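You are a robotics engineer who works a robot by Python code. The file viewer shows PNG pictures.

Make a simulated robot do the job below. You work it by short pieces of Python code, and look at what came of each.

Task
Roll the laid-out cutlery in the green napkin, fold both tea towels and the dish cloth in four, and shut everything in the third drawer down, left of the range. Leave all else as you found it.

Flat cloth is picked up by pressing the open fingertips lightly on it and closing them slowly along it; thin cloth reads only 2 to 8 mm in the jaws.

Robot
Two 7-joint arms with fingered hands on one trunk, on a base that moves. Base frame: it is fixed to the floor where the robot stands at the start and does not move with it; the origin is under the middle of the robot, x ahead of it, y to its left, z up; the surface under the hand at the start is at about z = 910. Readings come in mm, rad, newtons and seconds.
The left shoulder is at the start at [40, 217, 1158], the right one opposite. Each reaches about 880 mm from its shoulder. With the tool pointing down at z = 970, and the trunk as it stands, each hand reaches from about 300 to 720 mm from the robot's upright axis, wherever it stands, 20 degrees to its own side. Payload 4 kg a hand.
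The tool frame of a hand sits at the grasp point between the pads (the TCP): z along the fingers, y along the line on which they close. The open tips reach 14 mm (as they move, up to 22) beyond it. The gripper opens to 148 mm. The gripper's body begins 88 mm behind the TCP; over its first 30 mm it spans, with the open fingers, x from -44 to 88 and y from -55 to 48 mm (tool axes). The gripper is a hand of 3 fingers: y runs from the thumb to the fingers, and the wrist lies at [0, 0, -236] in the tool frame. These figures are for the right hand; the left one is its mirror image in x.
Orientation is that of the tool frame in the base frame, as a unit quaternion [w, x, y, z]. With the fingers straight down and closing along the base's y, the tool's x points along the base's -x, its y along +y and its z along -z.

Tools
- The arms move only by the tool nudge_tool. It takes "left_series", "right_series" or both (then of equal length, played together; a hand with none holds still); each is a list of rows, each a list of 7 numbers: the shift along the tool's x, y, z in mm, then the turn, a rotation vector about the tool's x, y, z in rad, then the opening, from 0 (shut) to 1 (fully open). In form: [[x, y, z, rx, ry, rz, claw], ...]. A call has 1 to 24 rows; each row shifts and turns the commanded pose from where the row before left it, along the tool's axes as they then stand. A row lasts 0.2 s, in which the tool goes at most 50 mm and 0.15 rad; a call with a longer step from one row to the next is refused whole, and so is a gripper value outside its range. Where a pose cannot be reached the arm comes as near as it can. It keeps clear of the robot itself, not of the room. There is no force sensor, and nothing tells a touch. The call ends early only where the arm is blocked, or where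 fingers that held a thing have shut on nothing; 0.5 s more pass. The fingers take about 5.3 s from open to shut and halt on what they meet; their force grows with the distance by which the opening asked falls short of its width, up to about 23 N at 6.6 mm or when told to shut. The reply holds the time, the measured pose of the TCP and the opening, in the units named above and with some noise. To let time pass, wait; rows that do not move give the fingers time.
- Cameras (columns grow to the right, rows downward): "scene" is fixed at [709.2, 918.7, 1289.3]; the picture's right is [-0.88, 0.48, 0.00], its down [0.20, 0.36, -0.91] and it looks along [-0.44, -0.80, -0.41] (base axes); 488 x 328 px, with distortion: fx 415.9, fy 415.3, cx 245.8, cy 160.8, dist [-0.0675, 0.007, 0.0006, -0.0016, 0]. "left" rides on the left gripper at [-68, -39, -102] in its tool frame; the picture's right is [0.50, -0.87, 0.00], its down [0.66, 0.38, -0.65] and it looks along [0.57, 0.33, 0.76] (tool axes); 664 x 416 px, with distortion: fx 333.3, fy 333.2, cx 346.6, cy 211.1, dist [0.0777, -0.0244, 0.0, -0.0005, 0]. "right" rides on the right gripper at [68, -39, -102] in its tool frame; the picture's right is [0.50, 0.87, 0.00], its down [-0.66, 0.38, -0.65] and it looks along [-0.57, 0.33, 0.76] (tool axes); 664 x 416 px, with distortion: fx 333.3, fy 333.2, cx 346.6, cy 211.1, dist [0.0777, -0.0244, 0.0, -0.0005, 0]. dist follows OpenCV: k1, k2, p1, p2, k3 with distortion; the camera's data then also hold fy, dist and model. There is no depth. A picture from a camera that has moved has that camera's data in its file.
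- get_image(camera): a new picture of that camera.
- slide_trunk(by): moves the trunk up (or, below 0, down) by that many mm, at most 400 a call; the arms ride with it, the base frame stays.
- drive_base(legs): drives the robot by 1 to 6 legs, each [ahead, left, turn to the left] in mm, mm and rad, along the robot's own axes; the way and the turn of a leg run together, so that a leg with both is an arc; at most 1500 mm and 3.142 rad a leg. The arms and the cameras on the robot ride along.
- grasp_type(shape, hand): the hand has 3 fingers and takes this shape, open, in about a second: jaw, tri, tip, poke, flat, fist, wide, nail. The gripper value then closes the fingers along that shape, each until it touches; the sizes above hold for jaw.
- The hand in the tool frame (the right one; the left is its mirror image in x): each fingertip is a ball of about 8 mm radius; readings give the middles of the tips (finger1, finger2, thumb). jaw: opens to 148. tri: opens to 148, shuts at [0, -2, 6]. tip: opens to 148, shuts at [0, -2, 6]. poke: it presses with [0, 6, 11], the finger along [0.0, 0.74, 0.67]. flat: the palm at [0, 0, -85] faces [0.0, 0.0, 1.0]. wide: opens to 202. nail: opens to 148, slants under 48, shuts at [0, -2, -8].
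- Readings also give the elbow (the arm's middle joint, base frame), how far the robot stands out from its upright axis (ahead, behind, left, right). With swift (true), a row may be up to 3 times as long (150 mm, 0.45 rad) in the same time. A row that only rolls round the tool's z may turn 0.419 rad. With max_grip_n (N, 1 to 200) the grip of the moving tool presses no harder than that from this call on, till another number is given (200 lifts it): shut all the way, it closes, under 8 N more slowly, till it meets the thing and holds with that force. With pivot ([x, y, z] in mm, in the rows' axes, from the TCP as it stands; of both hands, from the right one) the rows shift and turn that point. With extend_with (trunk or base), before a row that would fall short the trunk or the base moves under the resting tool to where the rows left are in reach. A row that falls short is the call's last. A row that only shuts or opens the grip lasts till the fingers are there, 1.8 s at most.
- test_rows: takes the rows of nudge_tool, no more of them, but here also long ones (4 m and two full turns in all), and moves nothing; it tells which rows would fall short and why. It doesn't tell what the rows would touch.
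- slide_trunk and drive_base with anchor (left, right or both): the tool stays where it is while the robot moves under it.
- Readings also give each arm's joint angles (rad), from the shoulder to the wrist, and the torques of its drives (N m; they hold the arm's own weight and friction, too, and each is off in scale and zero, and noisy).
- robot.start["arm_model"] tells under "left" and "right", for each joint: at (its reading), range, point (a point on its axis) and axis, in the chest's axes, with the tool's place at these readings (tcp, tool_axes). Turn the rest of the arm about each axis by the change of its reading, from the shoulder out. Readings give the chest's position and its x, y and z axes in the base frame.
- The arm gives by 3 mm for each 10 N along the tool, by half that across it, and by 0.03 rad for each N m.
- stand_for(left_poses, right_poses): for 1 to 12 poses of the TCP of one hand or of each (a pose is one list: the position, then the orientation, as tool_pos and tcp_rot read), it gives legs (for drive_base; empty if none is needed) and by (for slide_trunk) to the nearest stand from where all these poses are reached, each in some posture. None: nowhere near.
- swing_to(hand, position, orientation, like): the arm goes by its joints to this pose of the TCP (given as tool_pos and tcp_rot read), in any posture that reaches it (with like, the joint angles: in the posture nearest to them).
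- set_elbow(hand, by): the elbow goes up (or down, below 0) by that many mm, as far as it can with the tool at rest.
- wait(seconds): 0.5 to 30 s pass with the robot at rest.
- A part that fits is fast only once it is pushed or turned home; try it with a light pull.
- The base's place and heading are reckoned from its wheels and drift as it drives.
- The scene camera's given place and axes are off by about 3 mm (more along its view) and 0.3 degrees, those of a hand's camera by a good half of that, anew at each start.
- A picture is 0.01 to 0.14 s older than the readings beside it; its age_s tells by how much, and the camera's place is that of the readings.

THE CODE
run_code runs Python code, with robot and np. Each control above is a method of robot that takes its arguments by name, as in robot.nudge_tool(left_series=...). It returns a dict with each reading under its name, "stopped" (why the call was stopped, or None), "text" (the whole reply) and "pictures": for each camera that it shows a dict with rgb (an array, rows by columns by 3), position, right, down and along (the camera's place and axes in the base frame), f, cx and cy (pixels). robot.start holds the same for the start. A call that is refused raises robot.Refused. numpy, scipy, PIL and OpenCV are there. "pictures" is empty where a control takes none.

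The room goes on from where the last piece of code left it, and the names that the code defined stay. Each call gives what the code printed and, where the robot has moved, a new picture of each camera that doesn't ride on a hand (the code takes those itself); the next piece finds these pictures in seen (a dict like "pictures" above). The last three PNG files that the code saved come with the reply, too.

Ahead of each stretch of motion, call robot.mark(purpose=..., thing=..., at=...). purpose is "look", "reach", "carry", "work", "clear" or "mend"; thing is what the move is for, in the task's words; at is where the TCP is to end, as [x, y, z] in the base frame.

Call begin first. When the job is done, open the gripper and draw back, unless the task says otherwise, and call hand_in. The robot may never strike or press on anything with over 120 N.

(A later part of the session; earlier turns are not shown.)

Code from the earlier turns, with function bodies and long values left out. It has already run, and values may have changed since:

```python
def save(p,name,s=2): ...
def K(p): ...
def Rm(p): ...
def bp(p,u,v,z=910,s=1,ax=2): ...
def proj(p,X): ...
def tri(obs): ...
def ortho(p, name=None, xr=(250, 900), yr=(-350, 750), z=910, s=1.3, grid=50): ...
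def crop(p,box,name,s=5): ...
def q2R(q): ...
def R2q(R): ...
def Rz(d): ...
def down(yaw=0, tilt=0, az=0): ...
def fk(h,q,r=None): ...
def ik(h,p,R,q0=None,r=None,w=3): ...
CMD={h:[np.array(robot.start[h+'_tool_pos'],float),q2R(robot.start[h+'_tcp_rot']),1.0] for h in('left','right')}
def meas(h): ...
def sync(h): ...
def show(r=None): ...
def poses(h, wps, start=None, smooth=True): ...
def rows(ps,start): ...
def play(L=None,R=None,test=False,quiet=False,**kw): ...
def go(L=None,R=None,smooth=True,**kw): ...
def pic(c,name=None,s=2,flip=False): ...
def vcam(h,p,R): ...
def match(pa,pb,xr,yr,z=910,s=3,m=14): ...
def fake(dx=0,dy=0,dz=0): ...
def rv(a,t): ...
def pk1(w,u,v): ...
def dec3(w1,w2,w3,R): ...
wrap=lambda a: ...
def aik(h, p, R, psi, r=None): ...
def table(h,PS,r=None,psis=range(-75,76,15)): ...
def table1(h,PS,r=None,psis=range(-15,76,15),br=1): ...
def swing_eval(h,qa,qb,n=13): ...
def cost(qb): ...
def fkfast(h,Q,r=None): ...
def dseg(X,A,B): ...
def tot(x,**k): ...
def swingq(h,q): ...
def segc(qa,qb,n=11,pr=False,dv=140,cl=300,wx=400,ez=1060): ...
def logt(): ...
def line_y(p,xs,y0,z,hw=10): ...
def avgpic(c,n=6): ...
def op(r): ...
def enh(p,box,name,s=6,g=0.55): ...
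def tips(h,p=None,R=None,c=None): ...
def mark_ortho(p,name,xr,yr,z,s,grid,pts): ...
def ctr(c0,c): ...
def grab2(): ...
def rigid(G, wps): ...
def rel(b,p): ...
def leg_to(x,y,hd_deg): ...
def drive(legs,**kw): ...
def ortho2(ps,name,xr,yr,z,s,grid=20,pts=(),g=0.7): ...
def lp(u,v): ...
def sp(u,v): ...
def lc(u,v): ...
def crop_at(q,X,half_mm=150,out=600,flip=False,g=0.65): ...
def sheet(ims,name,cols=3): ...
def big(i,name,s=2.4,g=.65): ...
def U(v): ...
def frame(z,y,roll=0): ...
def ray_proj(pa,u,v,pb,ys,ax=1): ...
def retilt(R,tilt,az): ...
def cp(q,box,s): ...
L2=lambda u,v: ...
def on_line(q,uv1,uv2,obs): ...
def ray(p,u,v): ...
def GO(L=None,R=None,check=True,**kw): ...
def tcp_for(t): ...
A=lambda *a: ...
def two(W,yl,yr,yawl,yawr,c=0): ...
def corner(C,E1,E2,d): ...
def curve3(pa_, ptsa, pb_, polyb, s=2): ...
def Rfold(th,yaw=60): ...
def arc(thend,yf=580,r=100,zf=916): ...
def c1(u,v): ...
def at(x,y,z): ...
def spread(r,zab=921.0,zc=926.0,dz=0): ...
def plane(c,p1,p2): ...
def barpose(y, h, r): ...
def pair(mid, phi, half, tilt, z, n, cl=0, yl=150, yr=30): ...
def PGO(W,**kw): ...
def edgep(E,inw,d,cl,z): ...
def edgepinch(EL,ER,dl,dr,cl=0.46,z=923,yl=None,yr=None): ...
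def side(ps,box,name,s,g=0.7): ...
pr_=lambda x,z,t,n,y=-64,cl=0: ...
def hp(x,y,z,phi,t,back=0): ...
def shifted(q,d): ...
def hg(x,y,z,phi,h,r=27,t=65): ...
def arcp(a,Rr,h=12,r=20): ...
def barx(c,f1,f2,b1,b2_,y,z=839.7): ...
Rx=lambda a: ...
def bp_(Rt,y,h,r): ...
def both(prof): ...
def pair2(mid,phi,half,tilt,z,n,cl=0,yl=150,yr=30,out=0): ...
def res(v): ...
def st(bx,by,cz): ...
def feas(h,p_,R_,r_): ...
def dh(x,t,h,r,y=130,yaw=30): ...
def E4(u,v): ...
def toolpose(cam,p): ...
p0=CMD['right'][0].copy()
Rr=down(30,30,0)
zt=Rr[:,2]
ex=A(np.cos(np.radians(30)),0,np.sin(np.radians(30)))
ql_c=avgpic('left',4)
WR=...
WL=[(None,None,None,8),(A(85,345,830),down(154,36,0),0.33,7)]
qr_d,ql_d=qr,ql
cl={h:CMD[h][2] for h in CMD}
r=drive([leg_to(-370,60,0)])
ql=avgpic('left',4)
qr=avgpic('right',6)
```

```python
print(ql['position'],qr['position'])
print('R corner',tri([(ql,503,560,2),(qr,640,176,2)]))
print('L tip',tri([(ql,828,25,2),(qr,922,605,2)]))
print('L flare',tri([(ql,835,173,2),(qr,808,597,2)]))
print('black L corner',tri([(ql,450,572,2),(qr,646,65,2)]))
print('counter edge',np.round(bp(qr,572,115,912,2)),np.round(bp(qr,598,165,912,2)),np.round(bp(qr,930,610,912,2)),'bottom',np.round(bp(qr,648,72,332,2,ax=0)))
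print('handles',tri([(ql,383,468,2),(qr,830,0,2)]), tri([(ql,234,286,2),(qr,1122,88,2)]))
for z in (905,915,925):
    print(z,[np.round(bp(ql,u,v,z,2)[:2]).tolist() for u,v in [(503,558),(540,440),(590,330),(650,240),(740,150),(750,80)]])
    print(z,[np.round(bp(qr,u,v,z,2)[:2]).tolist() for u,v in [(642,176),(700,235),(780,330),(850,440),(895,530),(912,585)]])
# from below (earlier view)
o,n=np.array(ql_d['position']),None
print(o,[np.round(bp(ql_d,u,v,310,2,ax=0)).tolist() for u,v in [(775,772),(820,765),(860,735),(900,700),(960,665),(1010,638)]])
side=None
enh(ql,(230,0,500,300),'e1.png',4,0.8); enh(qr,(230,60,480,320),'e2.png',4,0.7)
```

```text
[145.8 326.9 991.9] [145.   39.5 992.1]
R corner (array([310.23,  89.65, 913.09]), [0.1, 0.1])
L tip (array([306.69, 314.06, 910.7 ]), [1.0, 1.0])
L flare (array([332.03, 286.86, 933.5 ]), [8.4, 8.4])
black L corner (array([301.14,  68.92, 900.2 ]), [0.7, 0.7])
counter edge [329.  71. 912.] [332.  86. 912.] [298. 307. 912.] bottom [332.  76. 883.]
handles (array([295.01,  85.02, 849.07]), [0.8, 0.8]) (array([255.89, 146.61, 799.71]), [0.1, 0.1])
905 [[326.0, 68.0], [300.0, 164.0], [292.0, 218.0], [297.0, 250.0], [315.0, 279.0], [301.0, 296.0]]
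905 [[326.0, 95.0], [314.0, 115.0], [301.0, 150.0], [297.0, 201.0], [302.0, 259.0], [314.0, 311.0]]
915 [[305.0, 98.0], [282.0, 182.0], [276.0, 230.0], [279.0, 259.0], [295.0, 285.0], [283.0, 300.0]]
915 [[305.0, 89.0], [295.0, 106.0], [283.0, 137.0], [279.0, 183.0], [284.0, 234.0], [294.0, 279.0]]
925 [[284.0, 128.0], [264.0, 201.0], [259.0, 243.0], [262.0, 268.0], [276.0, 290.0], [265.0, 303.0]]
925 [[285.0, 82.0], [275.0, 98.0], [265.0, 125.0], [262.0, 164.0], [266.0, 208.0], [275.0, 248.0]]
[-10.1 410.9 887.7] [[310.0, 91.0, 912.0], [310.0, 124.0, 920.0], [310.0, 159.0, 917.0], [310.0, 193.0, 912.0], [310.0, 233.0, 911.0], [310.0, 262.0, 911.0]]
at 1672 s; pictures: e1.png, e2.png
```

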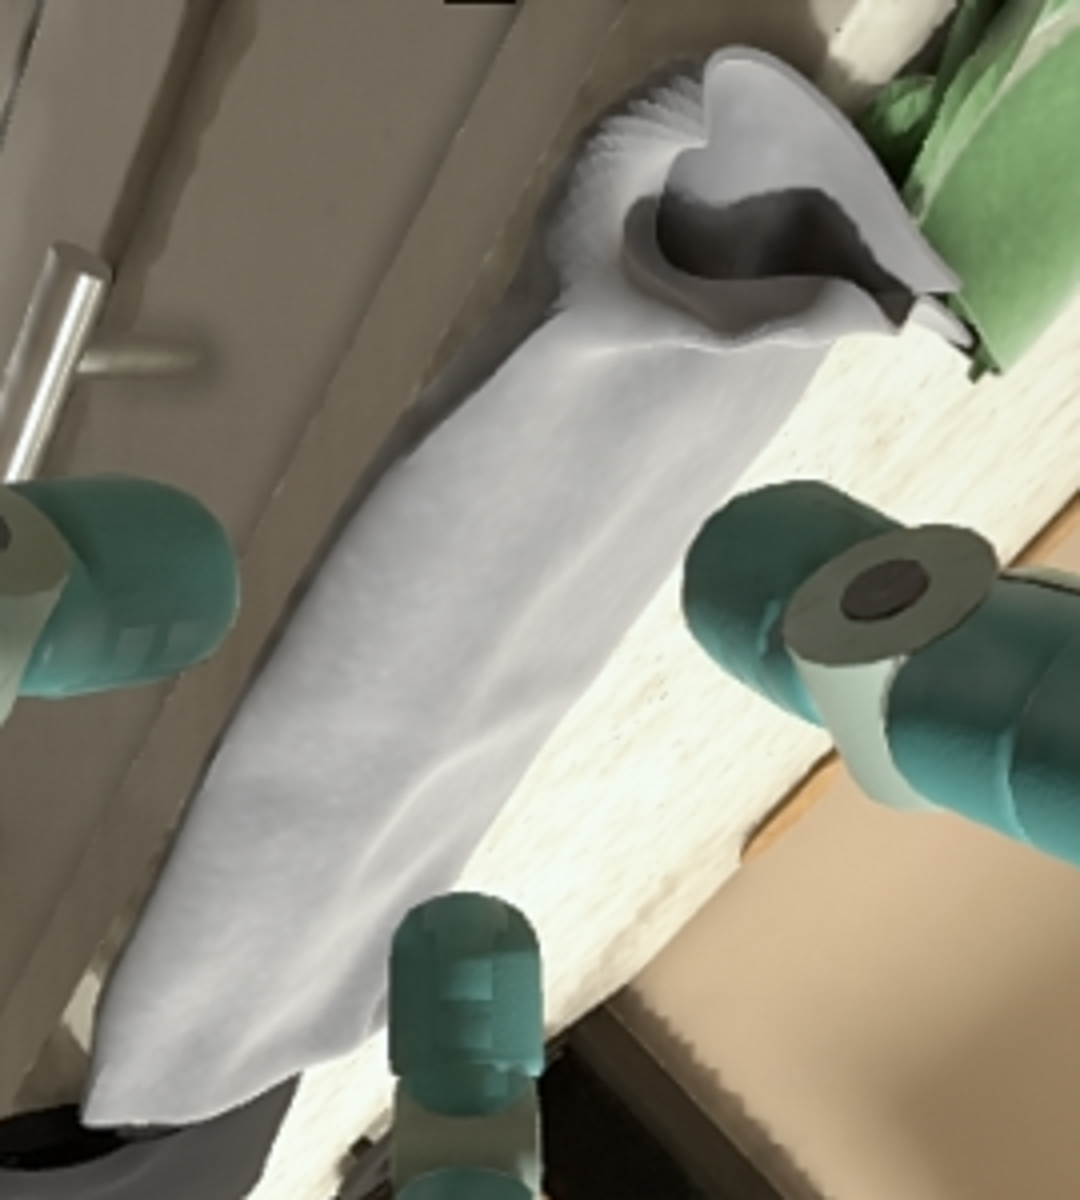

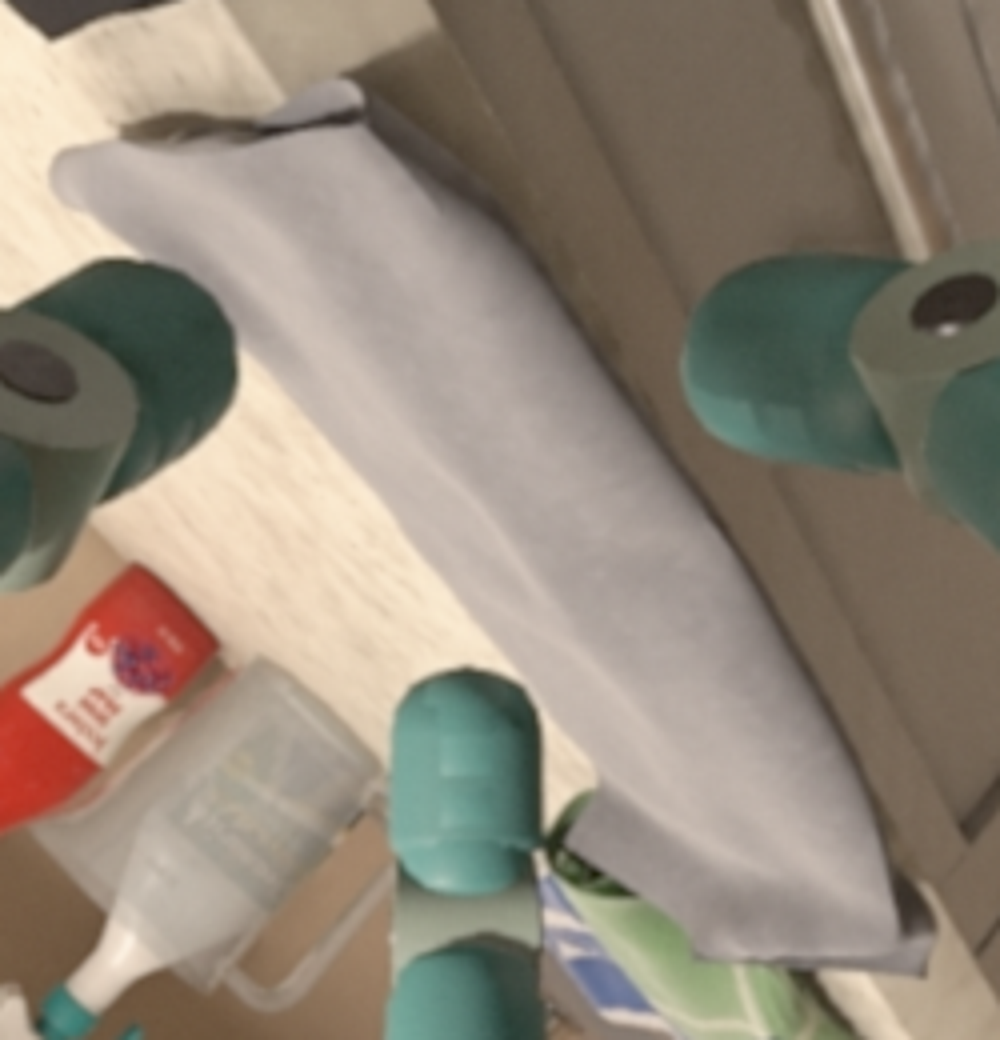

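```python
robot.mark(purpose='reach',thing='grey tea towel',at=[317,187,917])
c0=(187); hf=71
PGO([pair2((275,c0),0,hf,55,926,3,cl=0.36,out=4),pair2((315,c0),0,hf,55,921.5,4,cl=0.36,out=4)],max_grip_n=15)
ql=avgpic('left',2); qr=avgpic('right',3); save(ql,'l.png'); save(qr,'r.png')
```

```text
L [314.2 259.3 921.1] err [-0.8  1.3 -0.4] [-0.  -0.   0.1] w 52.3 q [ 1.92  0.68 -1.57  1.7  -2.51  1.45  1.78] elb [-47.0, 487.0, 1002.0]
R [314.3 116.3 922.1] err [-0.7  0.3  0.6] [-0.2 -0.1 -0.2] w 52.3 q [ 2.08  0.06 -1.83  1.37 -2.39  1.41  2.15] elb [-4.0, -146.0, 1071.0]
t 1675.0 stopped None base [-368.5, 62.4, 0.006] chest [-364.3, 62.3, 898.6]
at 1675 s; pictures: scene, l.png, r.png
```

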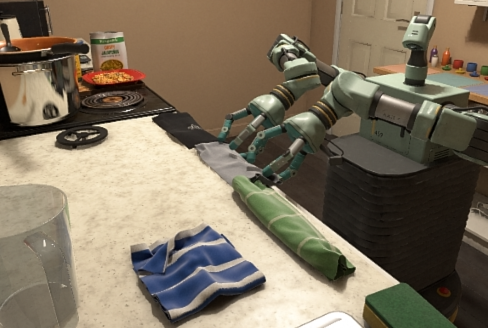

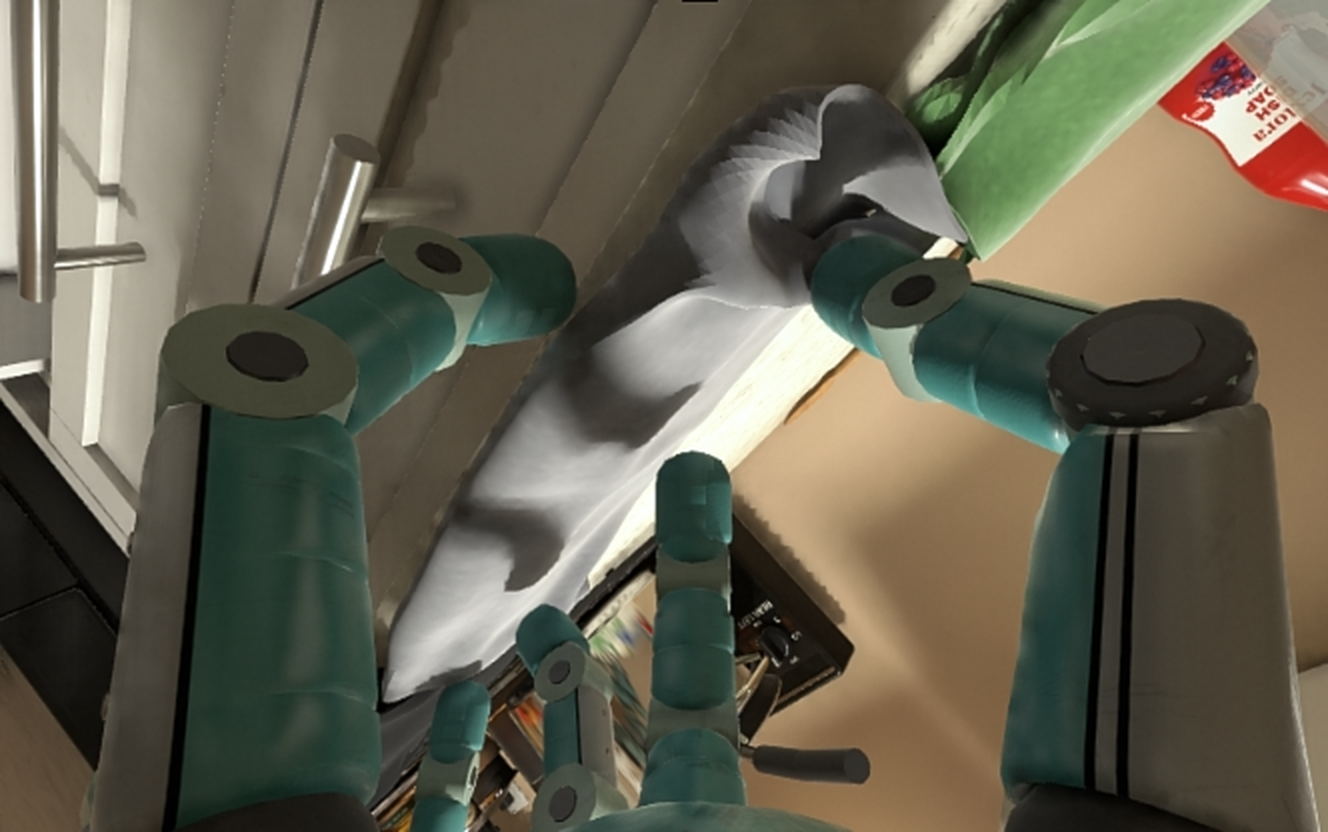

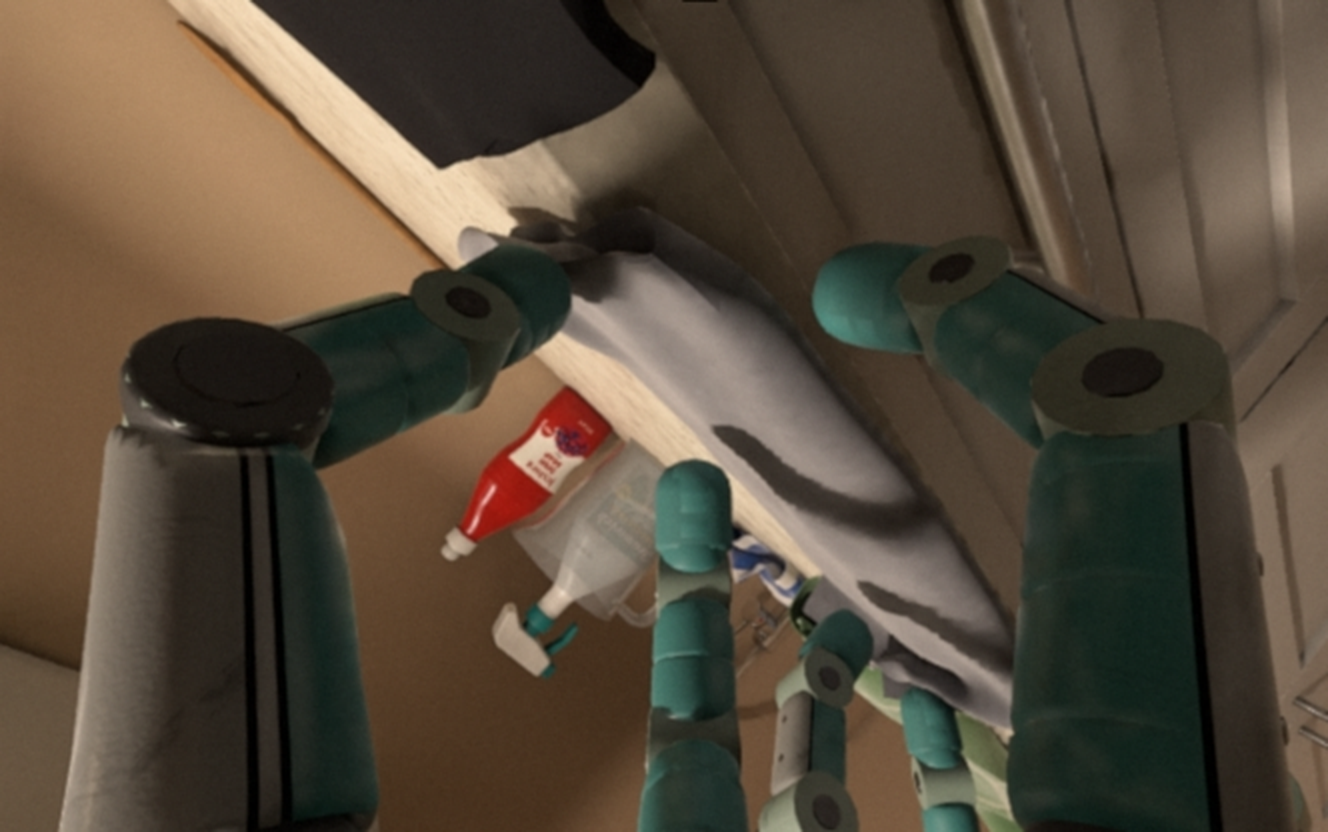

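```python
def sand(low,r_,c0,hf,n,tilt=55,out=4,cl=None):
    t=np.radians(tilt); x=low[0]-6*np.sin(t)+r_*np.cos(t); z=low[1]+6*np.cos(t)+r_*np.sin(t)
    return pair2((x,c0),0,hf,tilt,z,n,cl=(r_-8)/74 if cl is None else cl,out=out)
robot.mark(purpose='reach',thing='grey tea towel',at=[319,187,921])
a1=sand((317,893),34.6,c0,hf,3); a2=sand((319,908),27,c0,hf,3); a2r=sand((319,901),27,c0,hf,3); a3=sand((319,911),17,c0,hf,4); a3r=sand((319,908),17,c0,hf,4); a4=sand((319,910),9,c0,hf,5,cl=0)
GO(L=[a1[0],a2[0],a3[0],a4[0],(None,None,0,2)],R=[a1[1],a2r[1],a3r[1],a4[1],(None,None,0,2)],max_grip_n=15)
ql=avgpic('left',2); qr=avgpic('right',3); save(ql,'l.png'); save(qr,'r.png')
```

```text
L [318.5 258.8 921.2] err [-0.75  0.8   0.39] [-0.  -0.   0.1] w 16.3 q [ 1.91  0.68 -1.57  1.68 -2.51  1.44  1.77] elb [-44.0, 484.0, 1000.0]
R [318.9 115.9 922.1] err [-0.35 -0.1   1.29] [-0.2 -0.2 -0.2] w 14.6 q [ 2.07  0.06 -1.83  1.35 -2.39  1.41  2.13] elb [-2.0, -145.0, 1068.0]
t 1678.8 stopped None base [-368.5, 62.4, 0.006] chest [-364.5, 62.2, 898.6]
at 1679 s; pictures: scene, l.png, r.png
```

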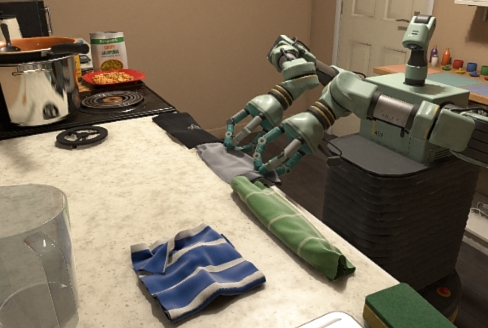

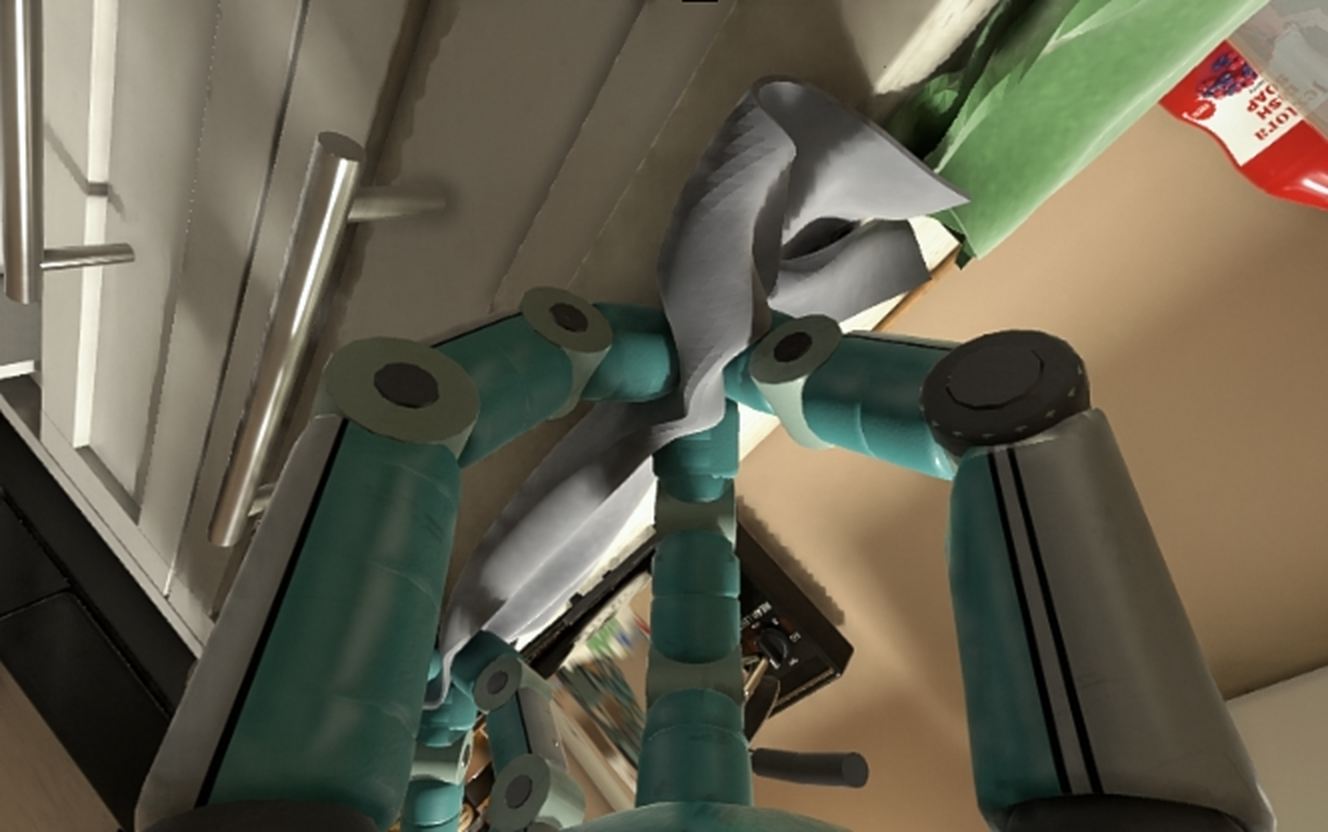

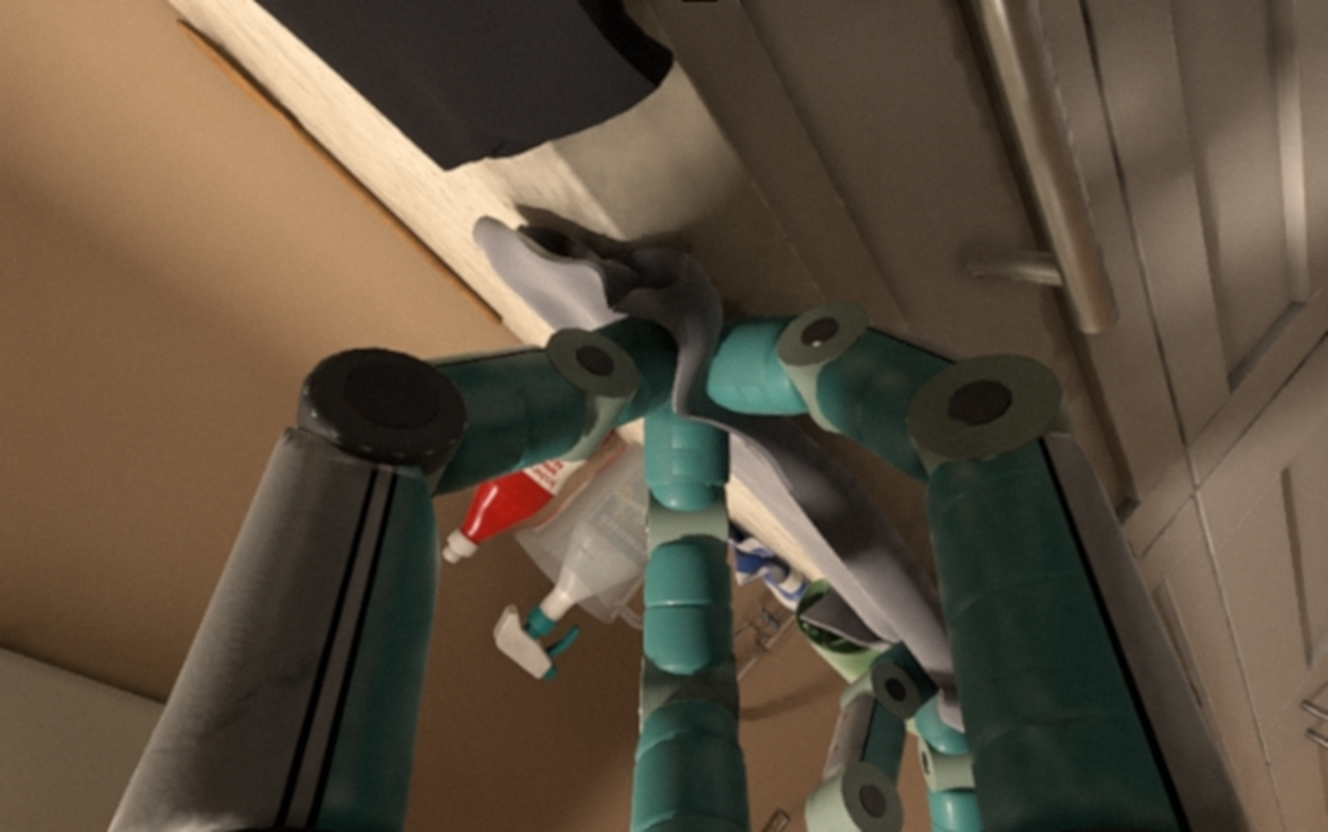

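```python
robot.mark(purpose='carry',thing='grey tea towel',at=[225,160,975])
PGO([pair2((308,187),0,71,52,942,3,out=4),pair2((282,184),0,72,42,985,4,out=4),pair2((228,165),0,73,30,985,5,out=4)],max_grip_n=16)
q=avgpic('scene',3); ql=avgpic('left',2); qr=avgpic('right',3); save(ql,'l.png'); save(qr,'r.png'); enh(q,(150,80,350,230),'s.png',6,0.8)
```

```text
L [227.1 238.8 985.7] err [-0.9  0.8  0.7] [-0.3  0.  -0.1] w 14.6 q [ 2.17  0.56 -1.59  1.45 -2.07  1.88  1.37] elb [-63.0, 448.0, 1084.0]
R [227.3  93.1 985.9] err [-0.7  1.1  0.9] [-0.  -0.2 -0. ] w 13.2 q [ 2.24  0.08 -1.71  1.18 -1.91  1.75  1.62] elb [-37.0, -153.0, 1123.0]
t 1681.8 stopped None base [-368.5, 62.4, 0.006] chest [-364.6, 62.1, 898.6]
at 1683 s; pictures: scene, l.png, r.png, s.png
```

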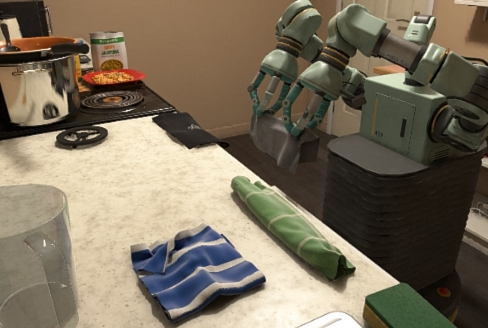

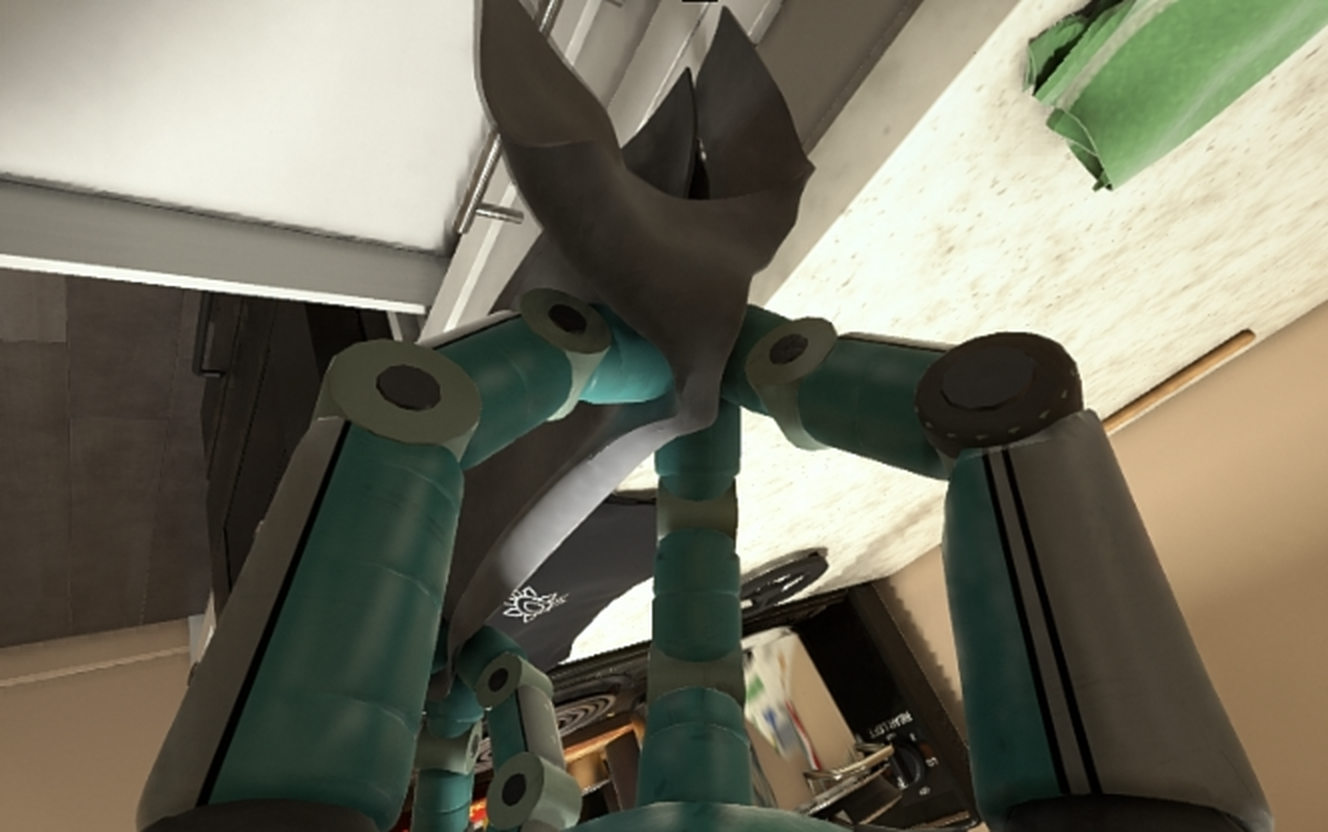

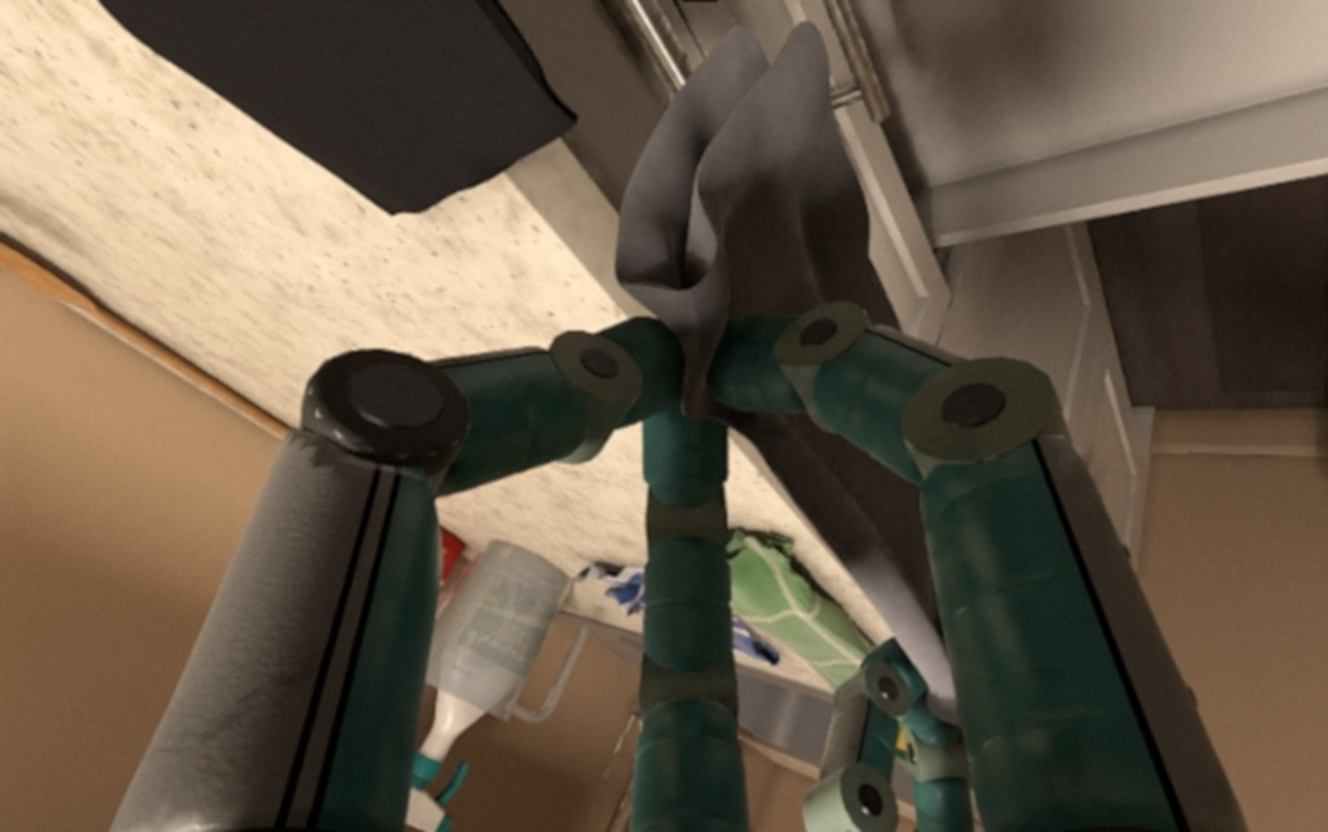

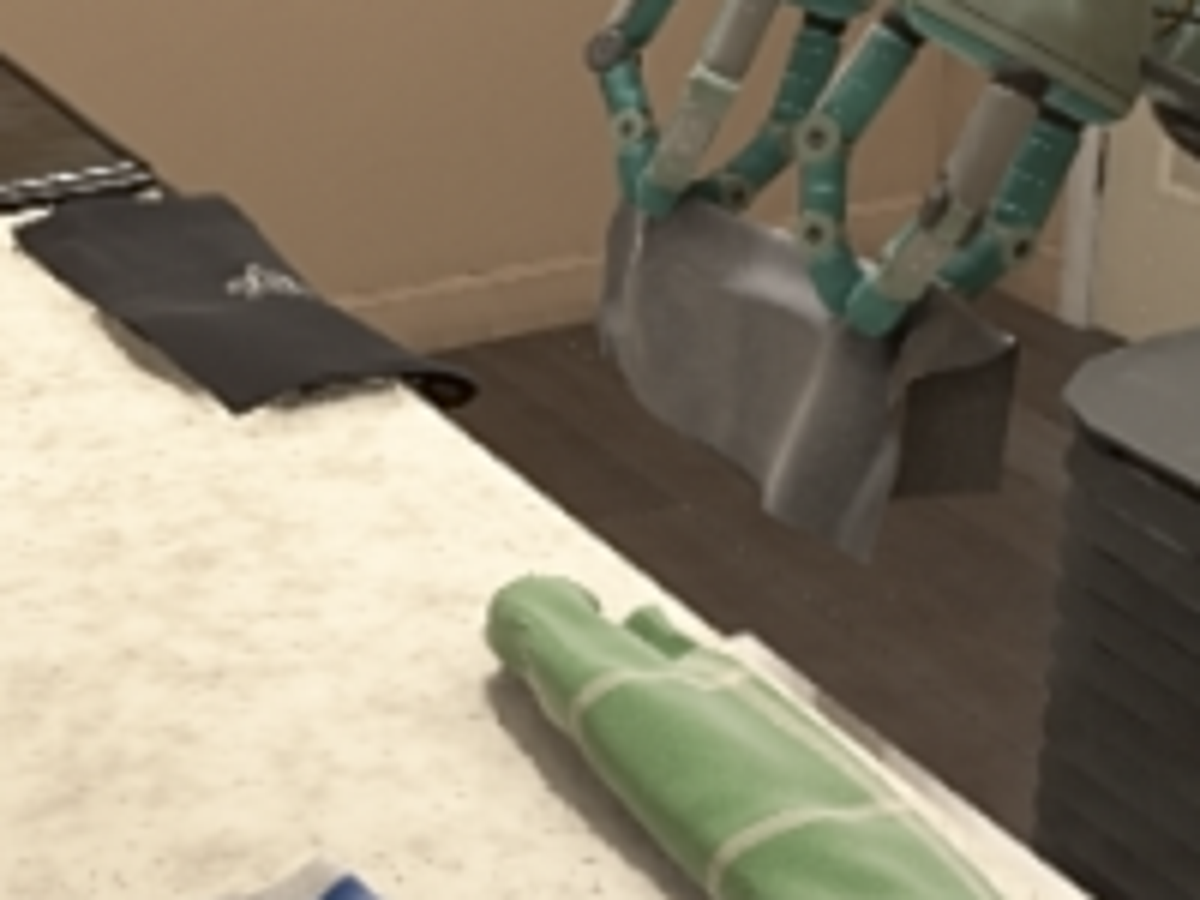

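```python
def sc(u,v,box=(150,80),s=6): return (q,box[0]+(u+.5)/s-.5,box[1]+(v+.5)/s-.5,1)
print('far L corner',tri([sc(865,560),(ql,725,8,2)]))
print('near L corner?',tri([sc(998,492),(ql,490,-10,2)]), 'near L top',tri([sc(1012,338),(ql,505,143,2)]))
print('R far corner',tri([sc(605,350),(qr,740,28,2)]))
print([np.round(bp(q,*sc(u,v)[1:3],235,ax=0)).tolist() for u,v in [(605,350),(650,415),(765,505),(865,560)]])
print(np.round(bp(qr,805,22,70,2,ax=1)))
```

```text
far L corner (array([246.  , 282.04, 909.08]), [4.0, 4.0])
near L corner? (array([188.54, 274.07, 922.35]), [9.2, 9.2]) near L top (array([178.6 , 272.35, 975.64]), [2.8, 2.8])
R far corner (array([229.07,  65.91, 909.64]), [4.5, 4.5])
[[235.0, 85.0, 916.0], [235.0, 122.0, 900.0], [235.0, 207.0, 895.0], [235.0, 272.0, 900.0]]
[222.  70. 905.]
at 1683 s; pictures: none, as the robot has not moved
```

```python
robot.mark(purpose='carry',thing='grey tea towel',at=[145,12,505])
PGO([pair2((215,105),0,73,29,850,5,out=4),pair2((235,30),0,73,28,680,6,out=4),pair2((280,13),0,73,28,605,4,out=4),pair2((296,12),0,73,28,584,3,out=4)],max_grip_n=16)
ql=avgpic('left',2); qr=avgpic('right',3); save(ql,'l.png'); save(qr,'r.png')
```

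```text
L [295.5  83.4 584.4] err [-0.5 -1.6  0.4] [ 0.1  0.  -0.4] w 14.4 q [ 1.44  0.21 -1.68  1.3  -2.49  1.35  1.92] elb [29.0, 328.0, 846.0]
R [295.7 -62.5 585.5] err [-0.3 -1.5  1.5] [-0.2  0.1 -0.3] w 13.2 q [ 1.56  0.44 -1.89  1.45 -2.32  1.14  1.99] elb [16.0, -283.0, 885.0]
t 1687.1 stopped None base [-368.5, 62.4, 0.006] chest [-363.7, 60.7, 897.7]
at 1687 s; pictures: scene, l.png, r.png
```

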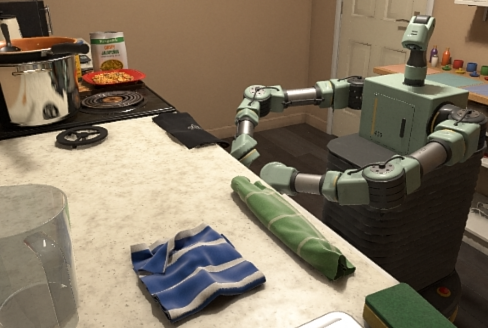

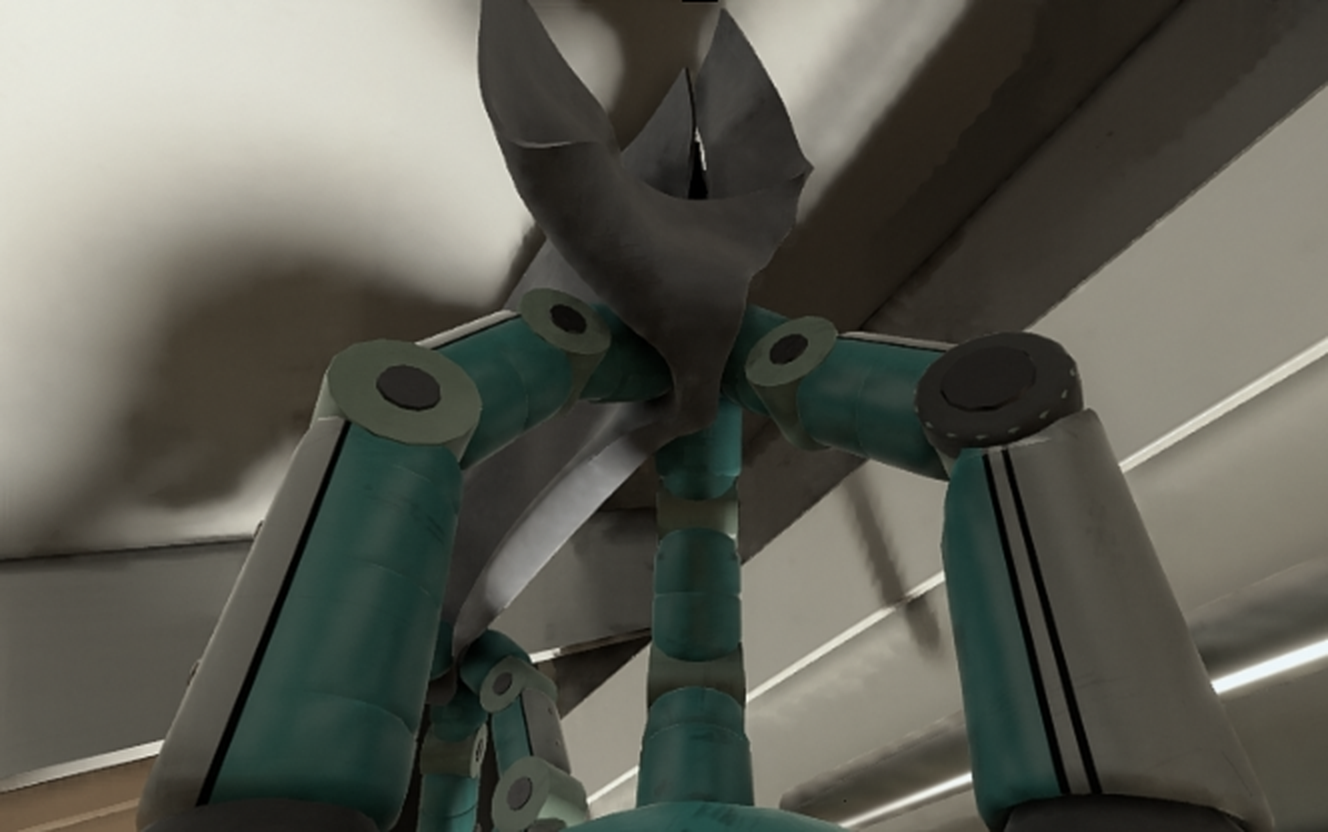

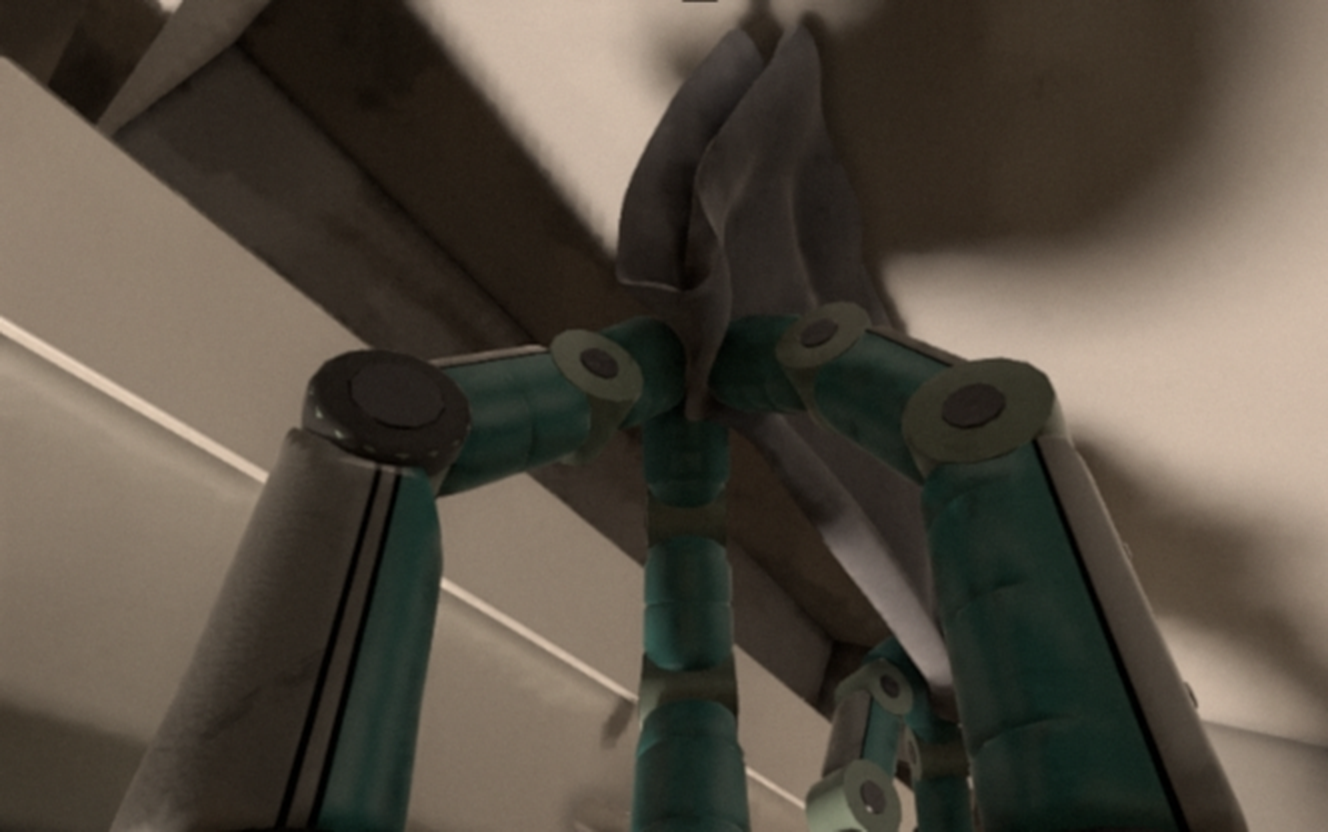

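```python
for z in (478,484,490):
    print(z,np.round(bp(qr,238,45,z,2)[:2]),np.round(bp(ql,120,550,z,2)[:2]),np.round(bp(qr,833,643,z,2)[:2]))
PGO([pair2((288,12),0,73,28,570,2,out=4),pair2((258,12),0,73,28,557,3,out=4),pair2((220,12),0,73,27,545,4,out=4)],max_grip_n=16)
ql=avgpic('left',2); qr=avgpic('right',3); save(ql,'l.png'); save(qr,'r.png')
```

```text
478 [ 510. -154.] [ 218. -157.] [511. 409.]
484 [ 500. -154.] [ 218. -146.] [501. 390.]
490 [ 490. -153.] [ 218. -135.] [491. 371.]
L [219.4  84.3 545.5] err [-0.6 -0.7  0.5] [ 0.1 -0.2  0.2] w 14.4 q [ 1.38  0.28 -1.77  1.6  -2.66  1.42  2.16] elb [21.0, 354.0, 829.0]
R [220.6 -61.9 546.1] err [ 0.6 -0.9  1.1] [ 0.  -0.1 -0.2] w 13.2 q [ 1.5   0.52 -1.95  1.74 -2.55  1.2   2.24] elb [3.0, -309.0, 869.0]
t 1689.5 stopped None base [-368.5, 62.4, 0.006] chest [-364.1, 60.8, 901.6]
at 1690 s; pictures: scene, l.png, r.png
```

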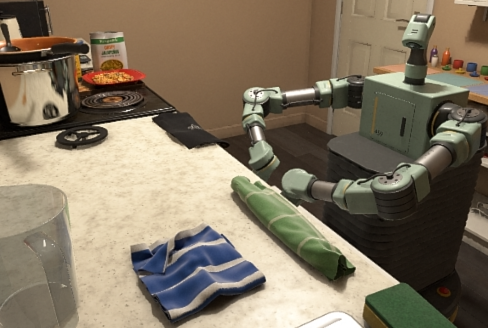

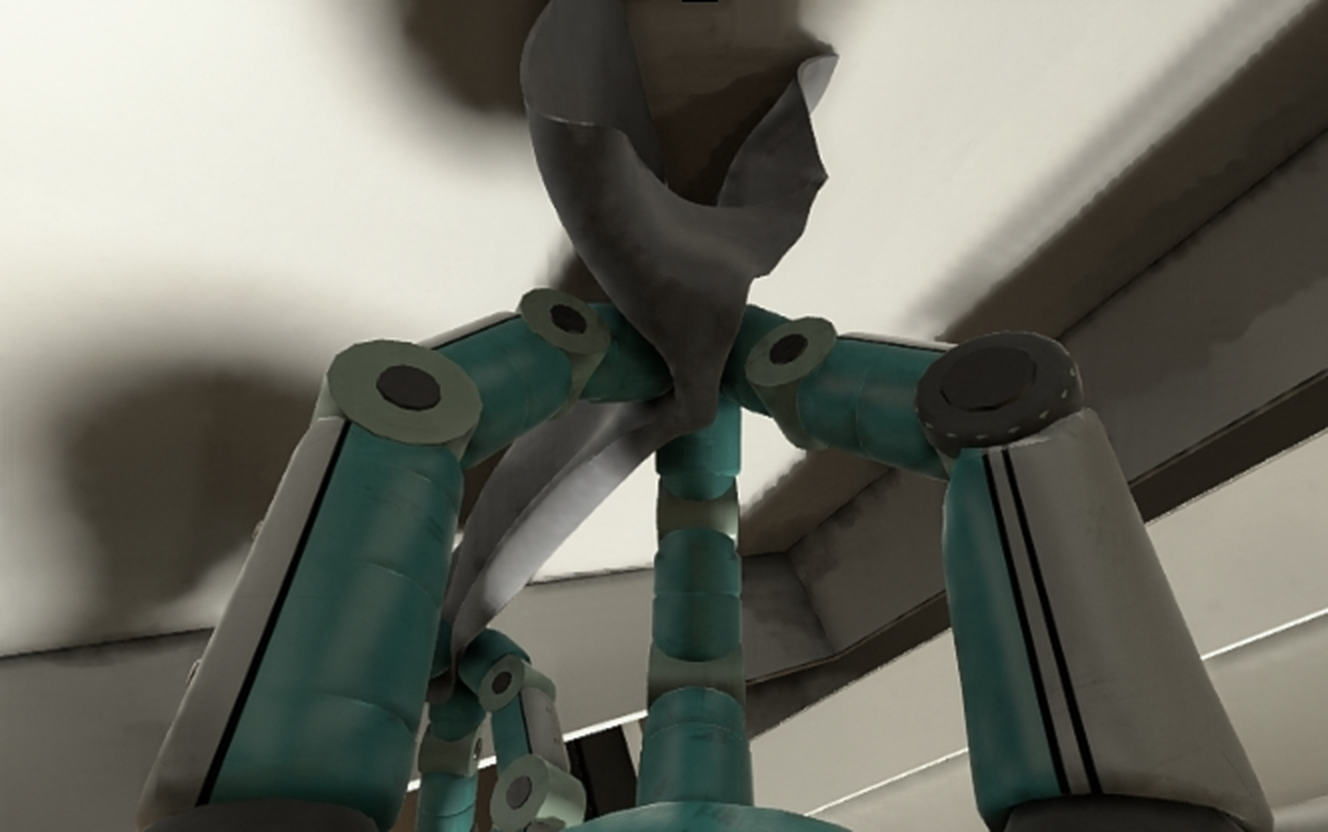

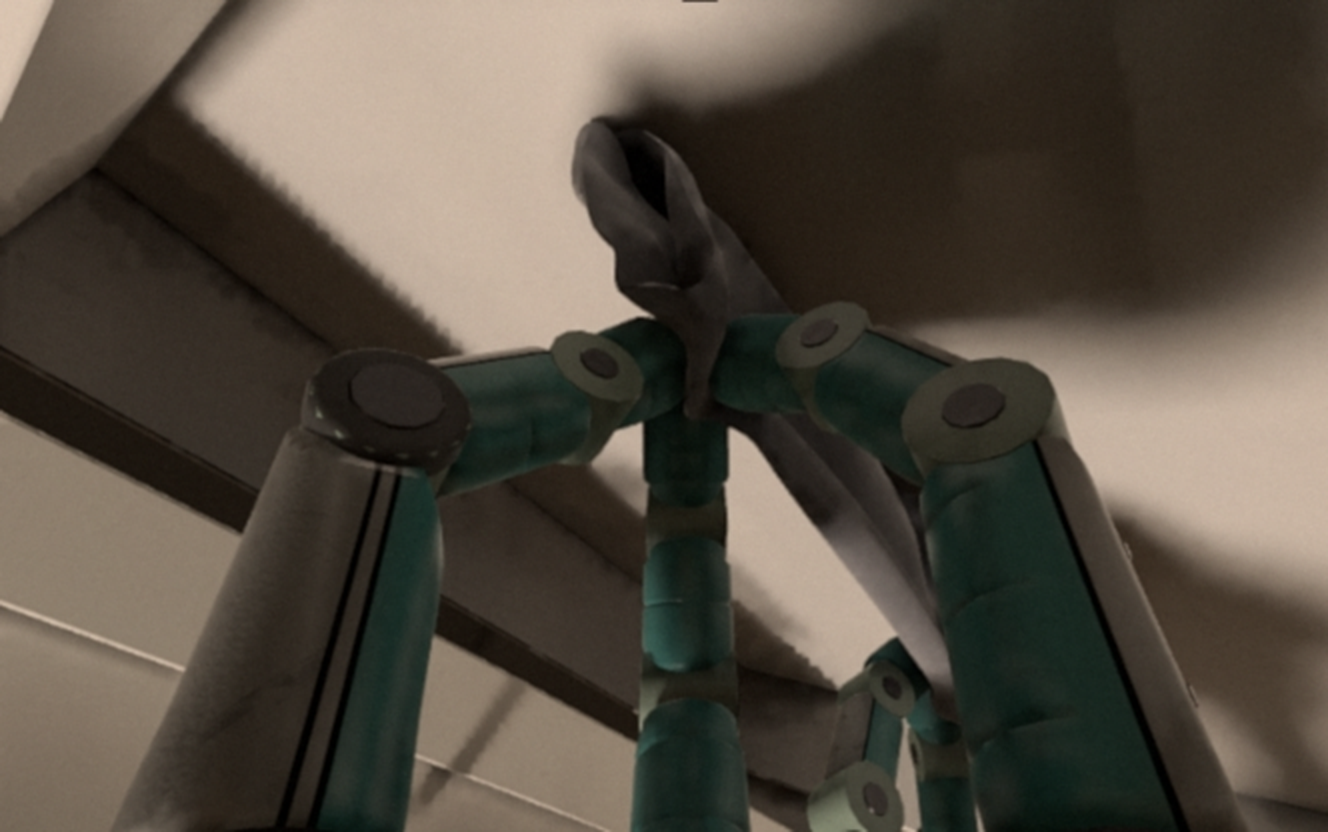

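```python
PGO([pair2((185,12),0,73,26,533,4,out=4),pair2((160,12),0,73,25,517,3,out=4),pair2((146,12),0,73,25,505,3,out=4)],max_grip_n=16)
ql=avgpic('left',2); qr=avgpic('right',3); save(ql,'l.png'); save(qr,'r.png')
```

```text
L [145.6  84.3 506.1] err [-0.4 -0.7  1.1] [ 0.1 -0.2 -0.2] w 14.4 q [ 1.32  0.31 -1.84  1.81 -2.8   1.5   2.33] elb [13.0, 365.0, 804.0]
R [146.  -61.8 505.7] err [ 0.  -0.8  0.7] [ 0.3 -0.3  0.2] w 13.2 q [ 1.43  0.56 -2.    1.95 -2.75  1.29  2.41] elb [-7.0, -324.0, 842.0]
t 1692.0 stopped None base [-368.5, 62.4, 0.006] chest [-364.5, 60.7, 898.5]
at 1692 s; pictures: scene, l.png, r.png
```

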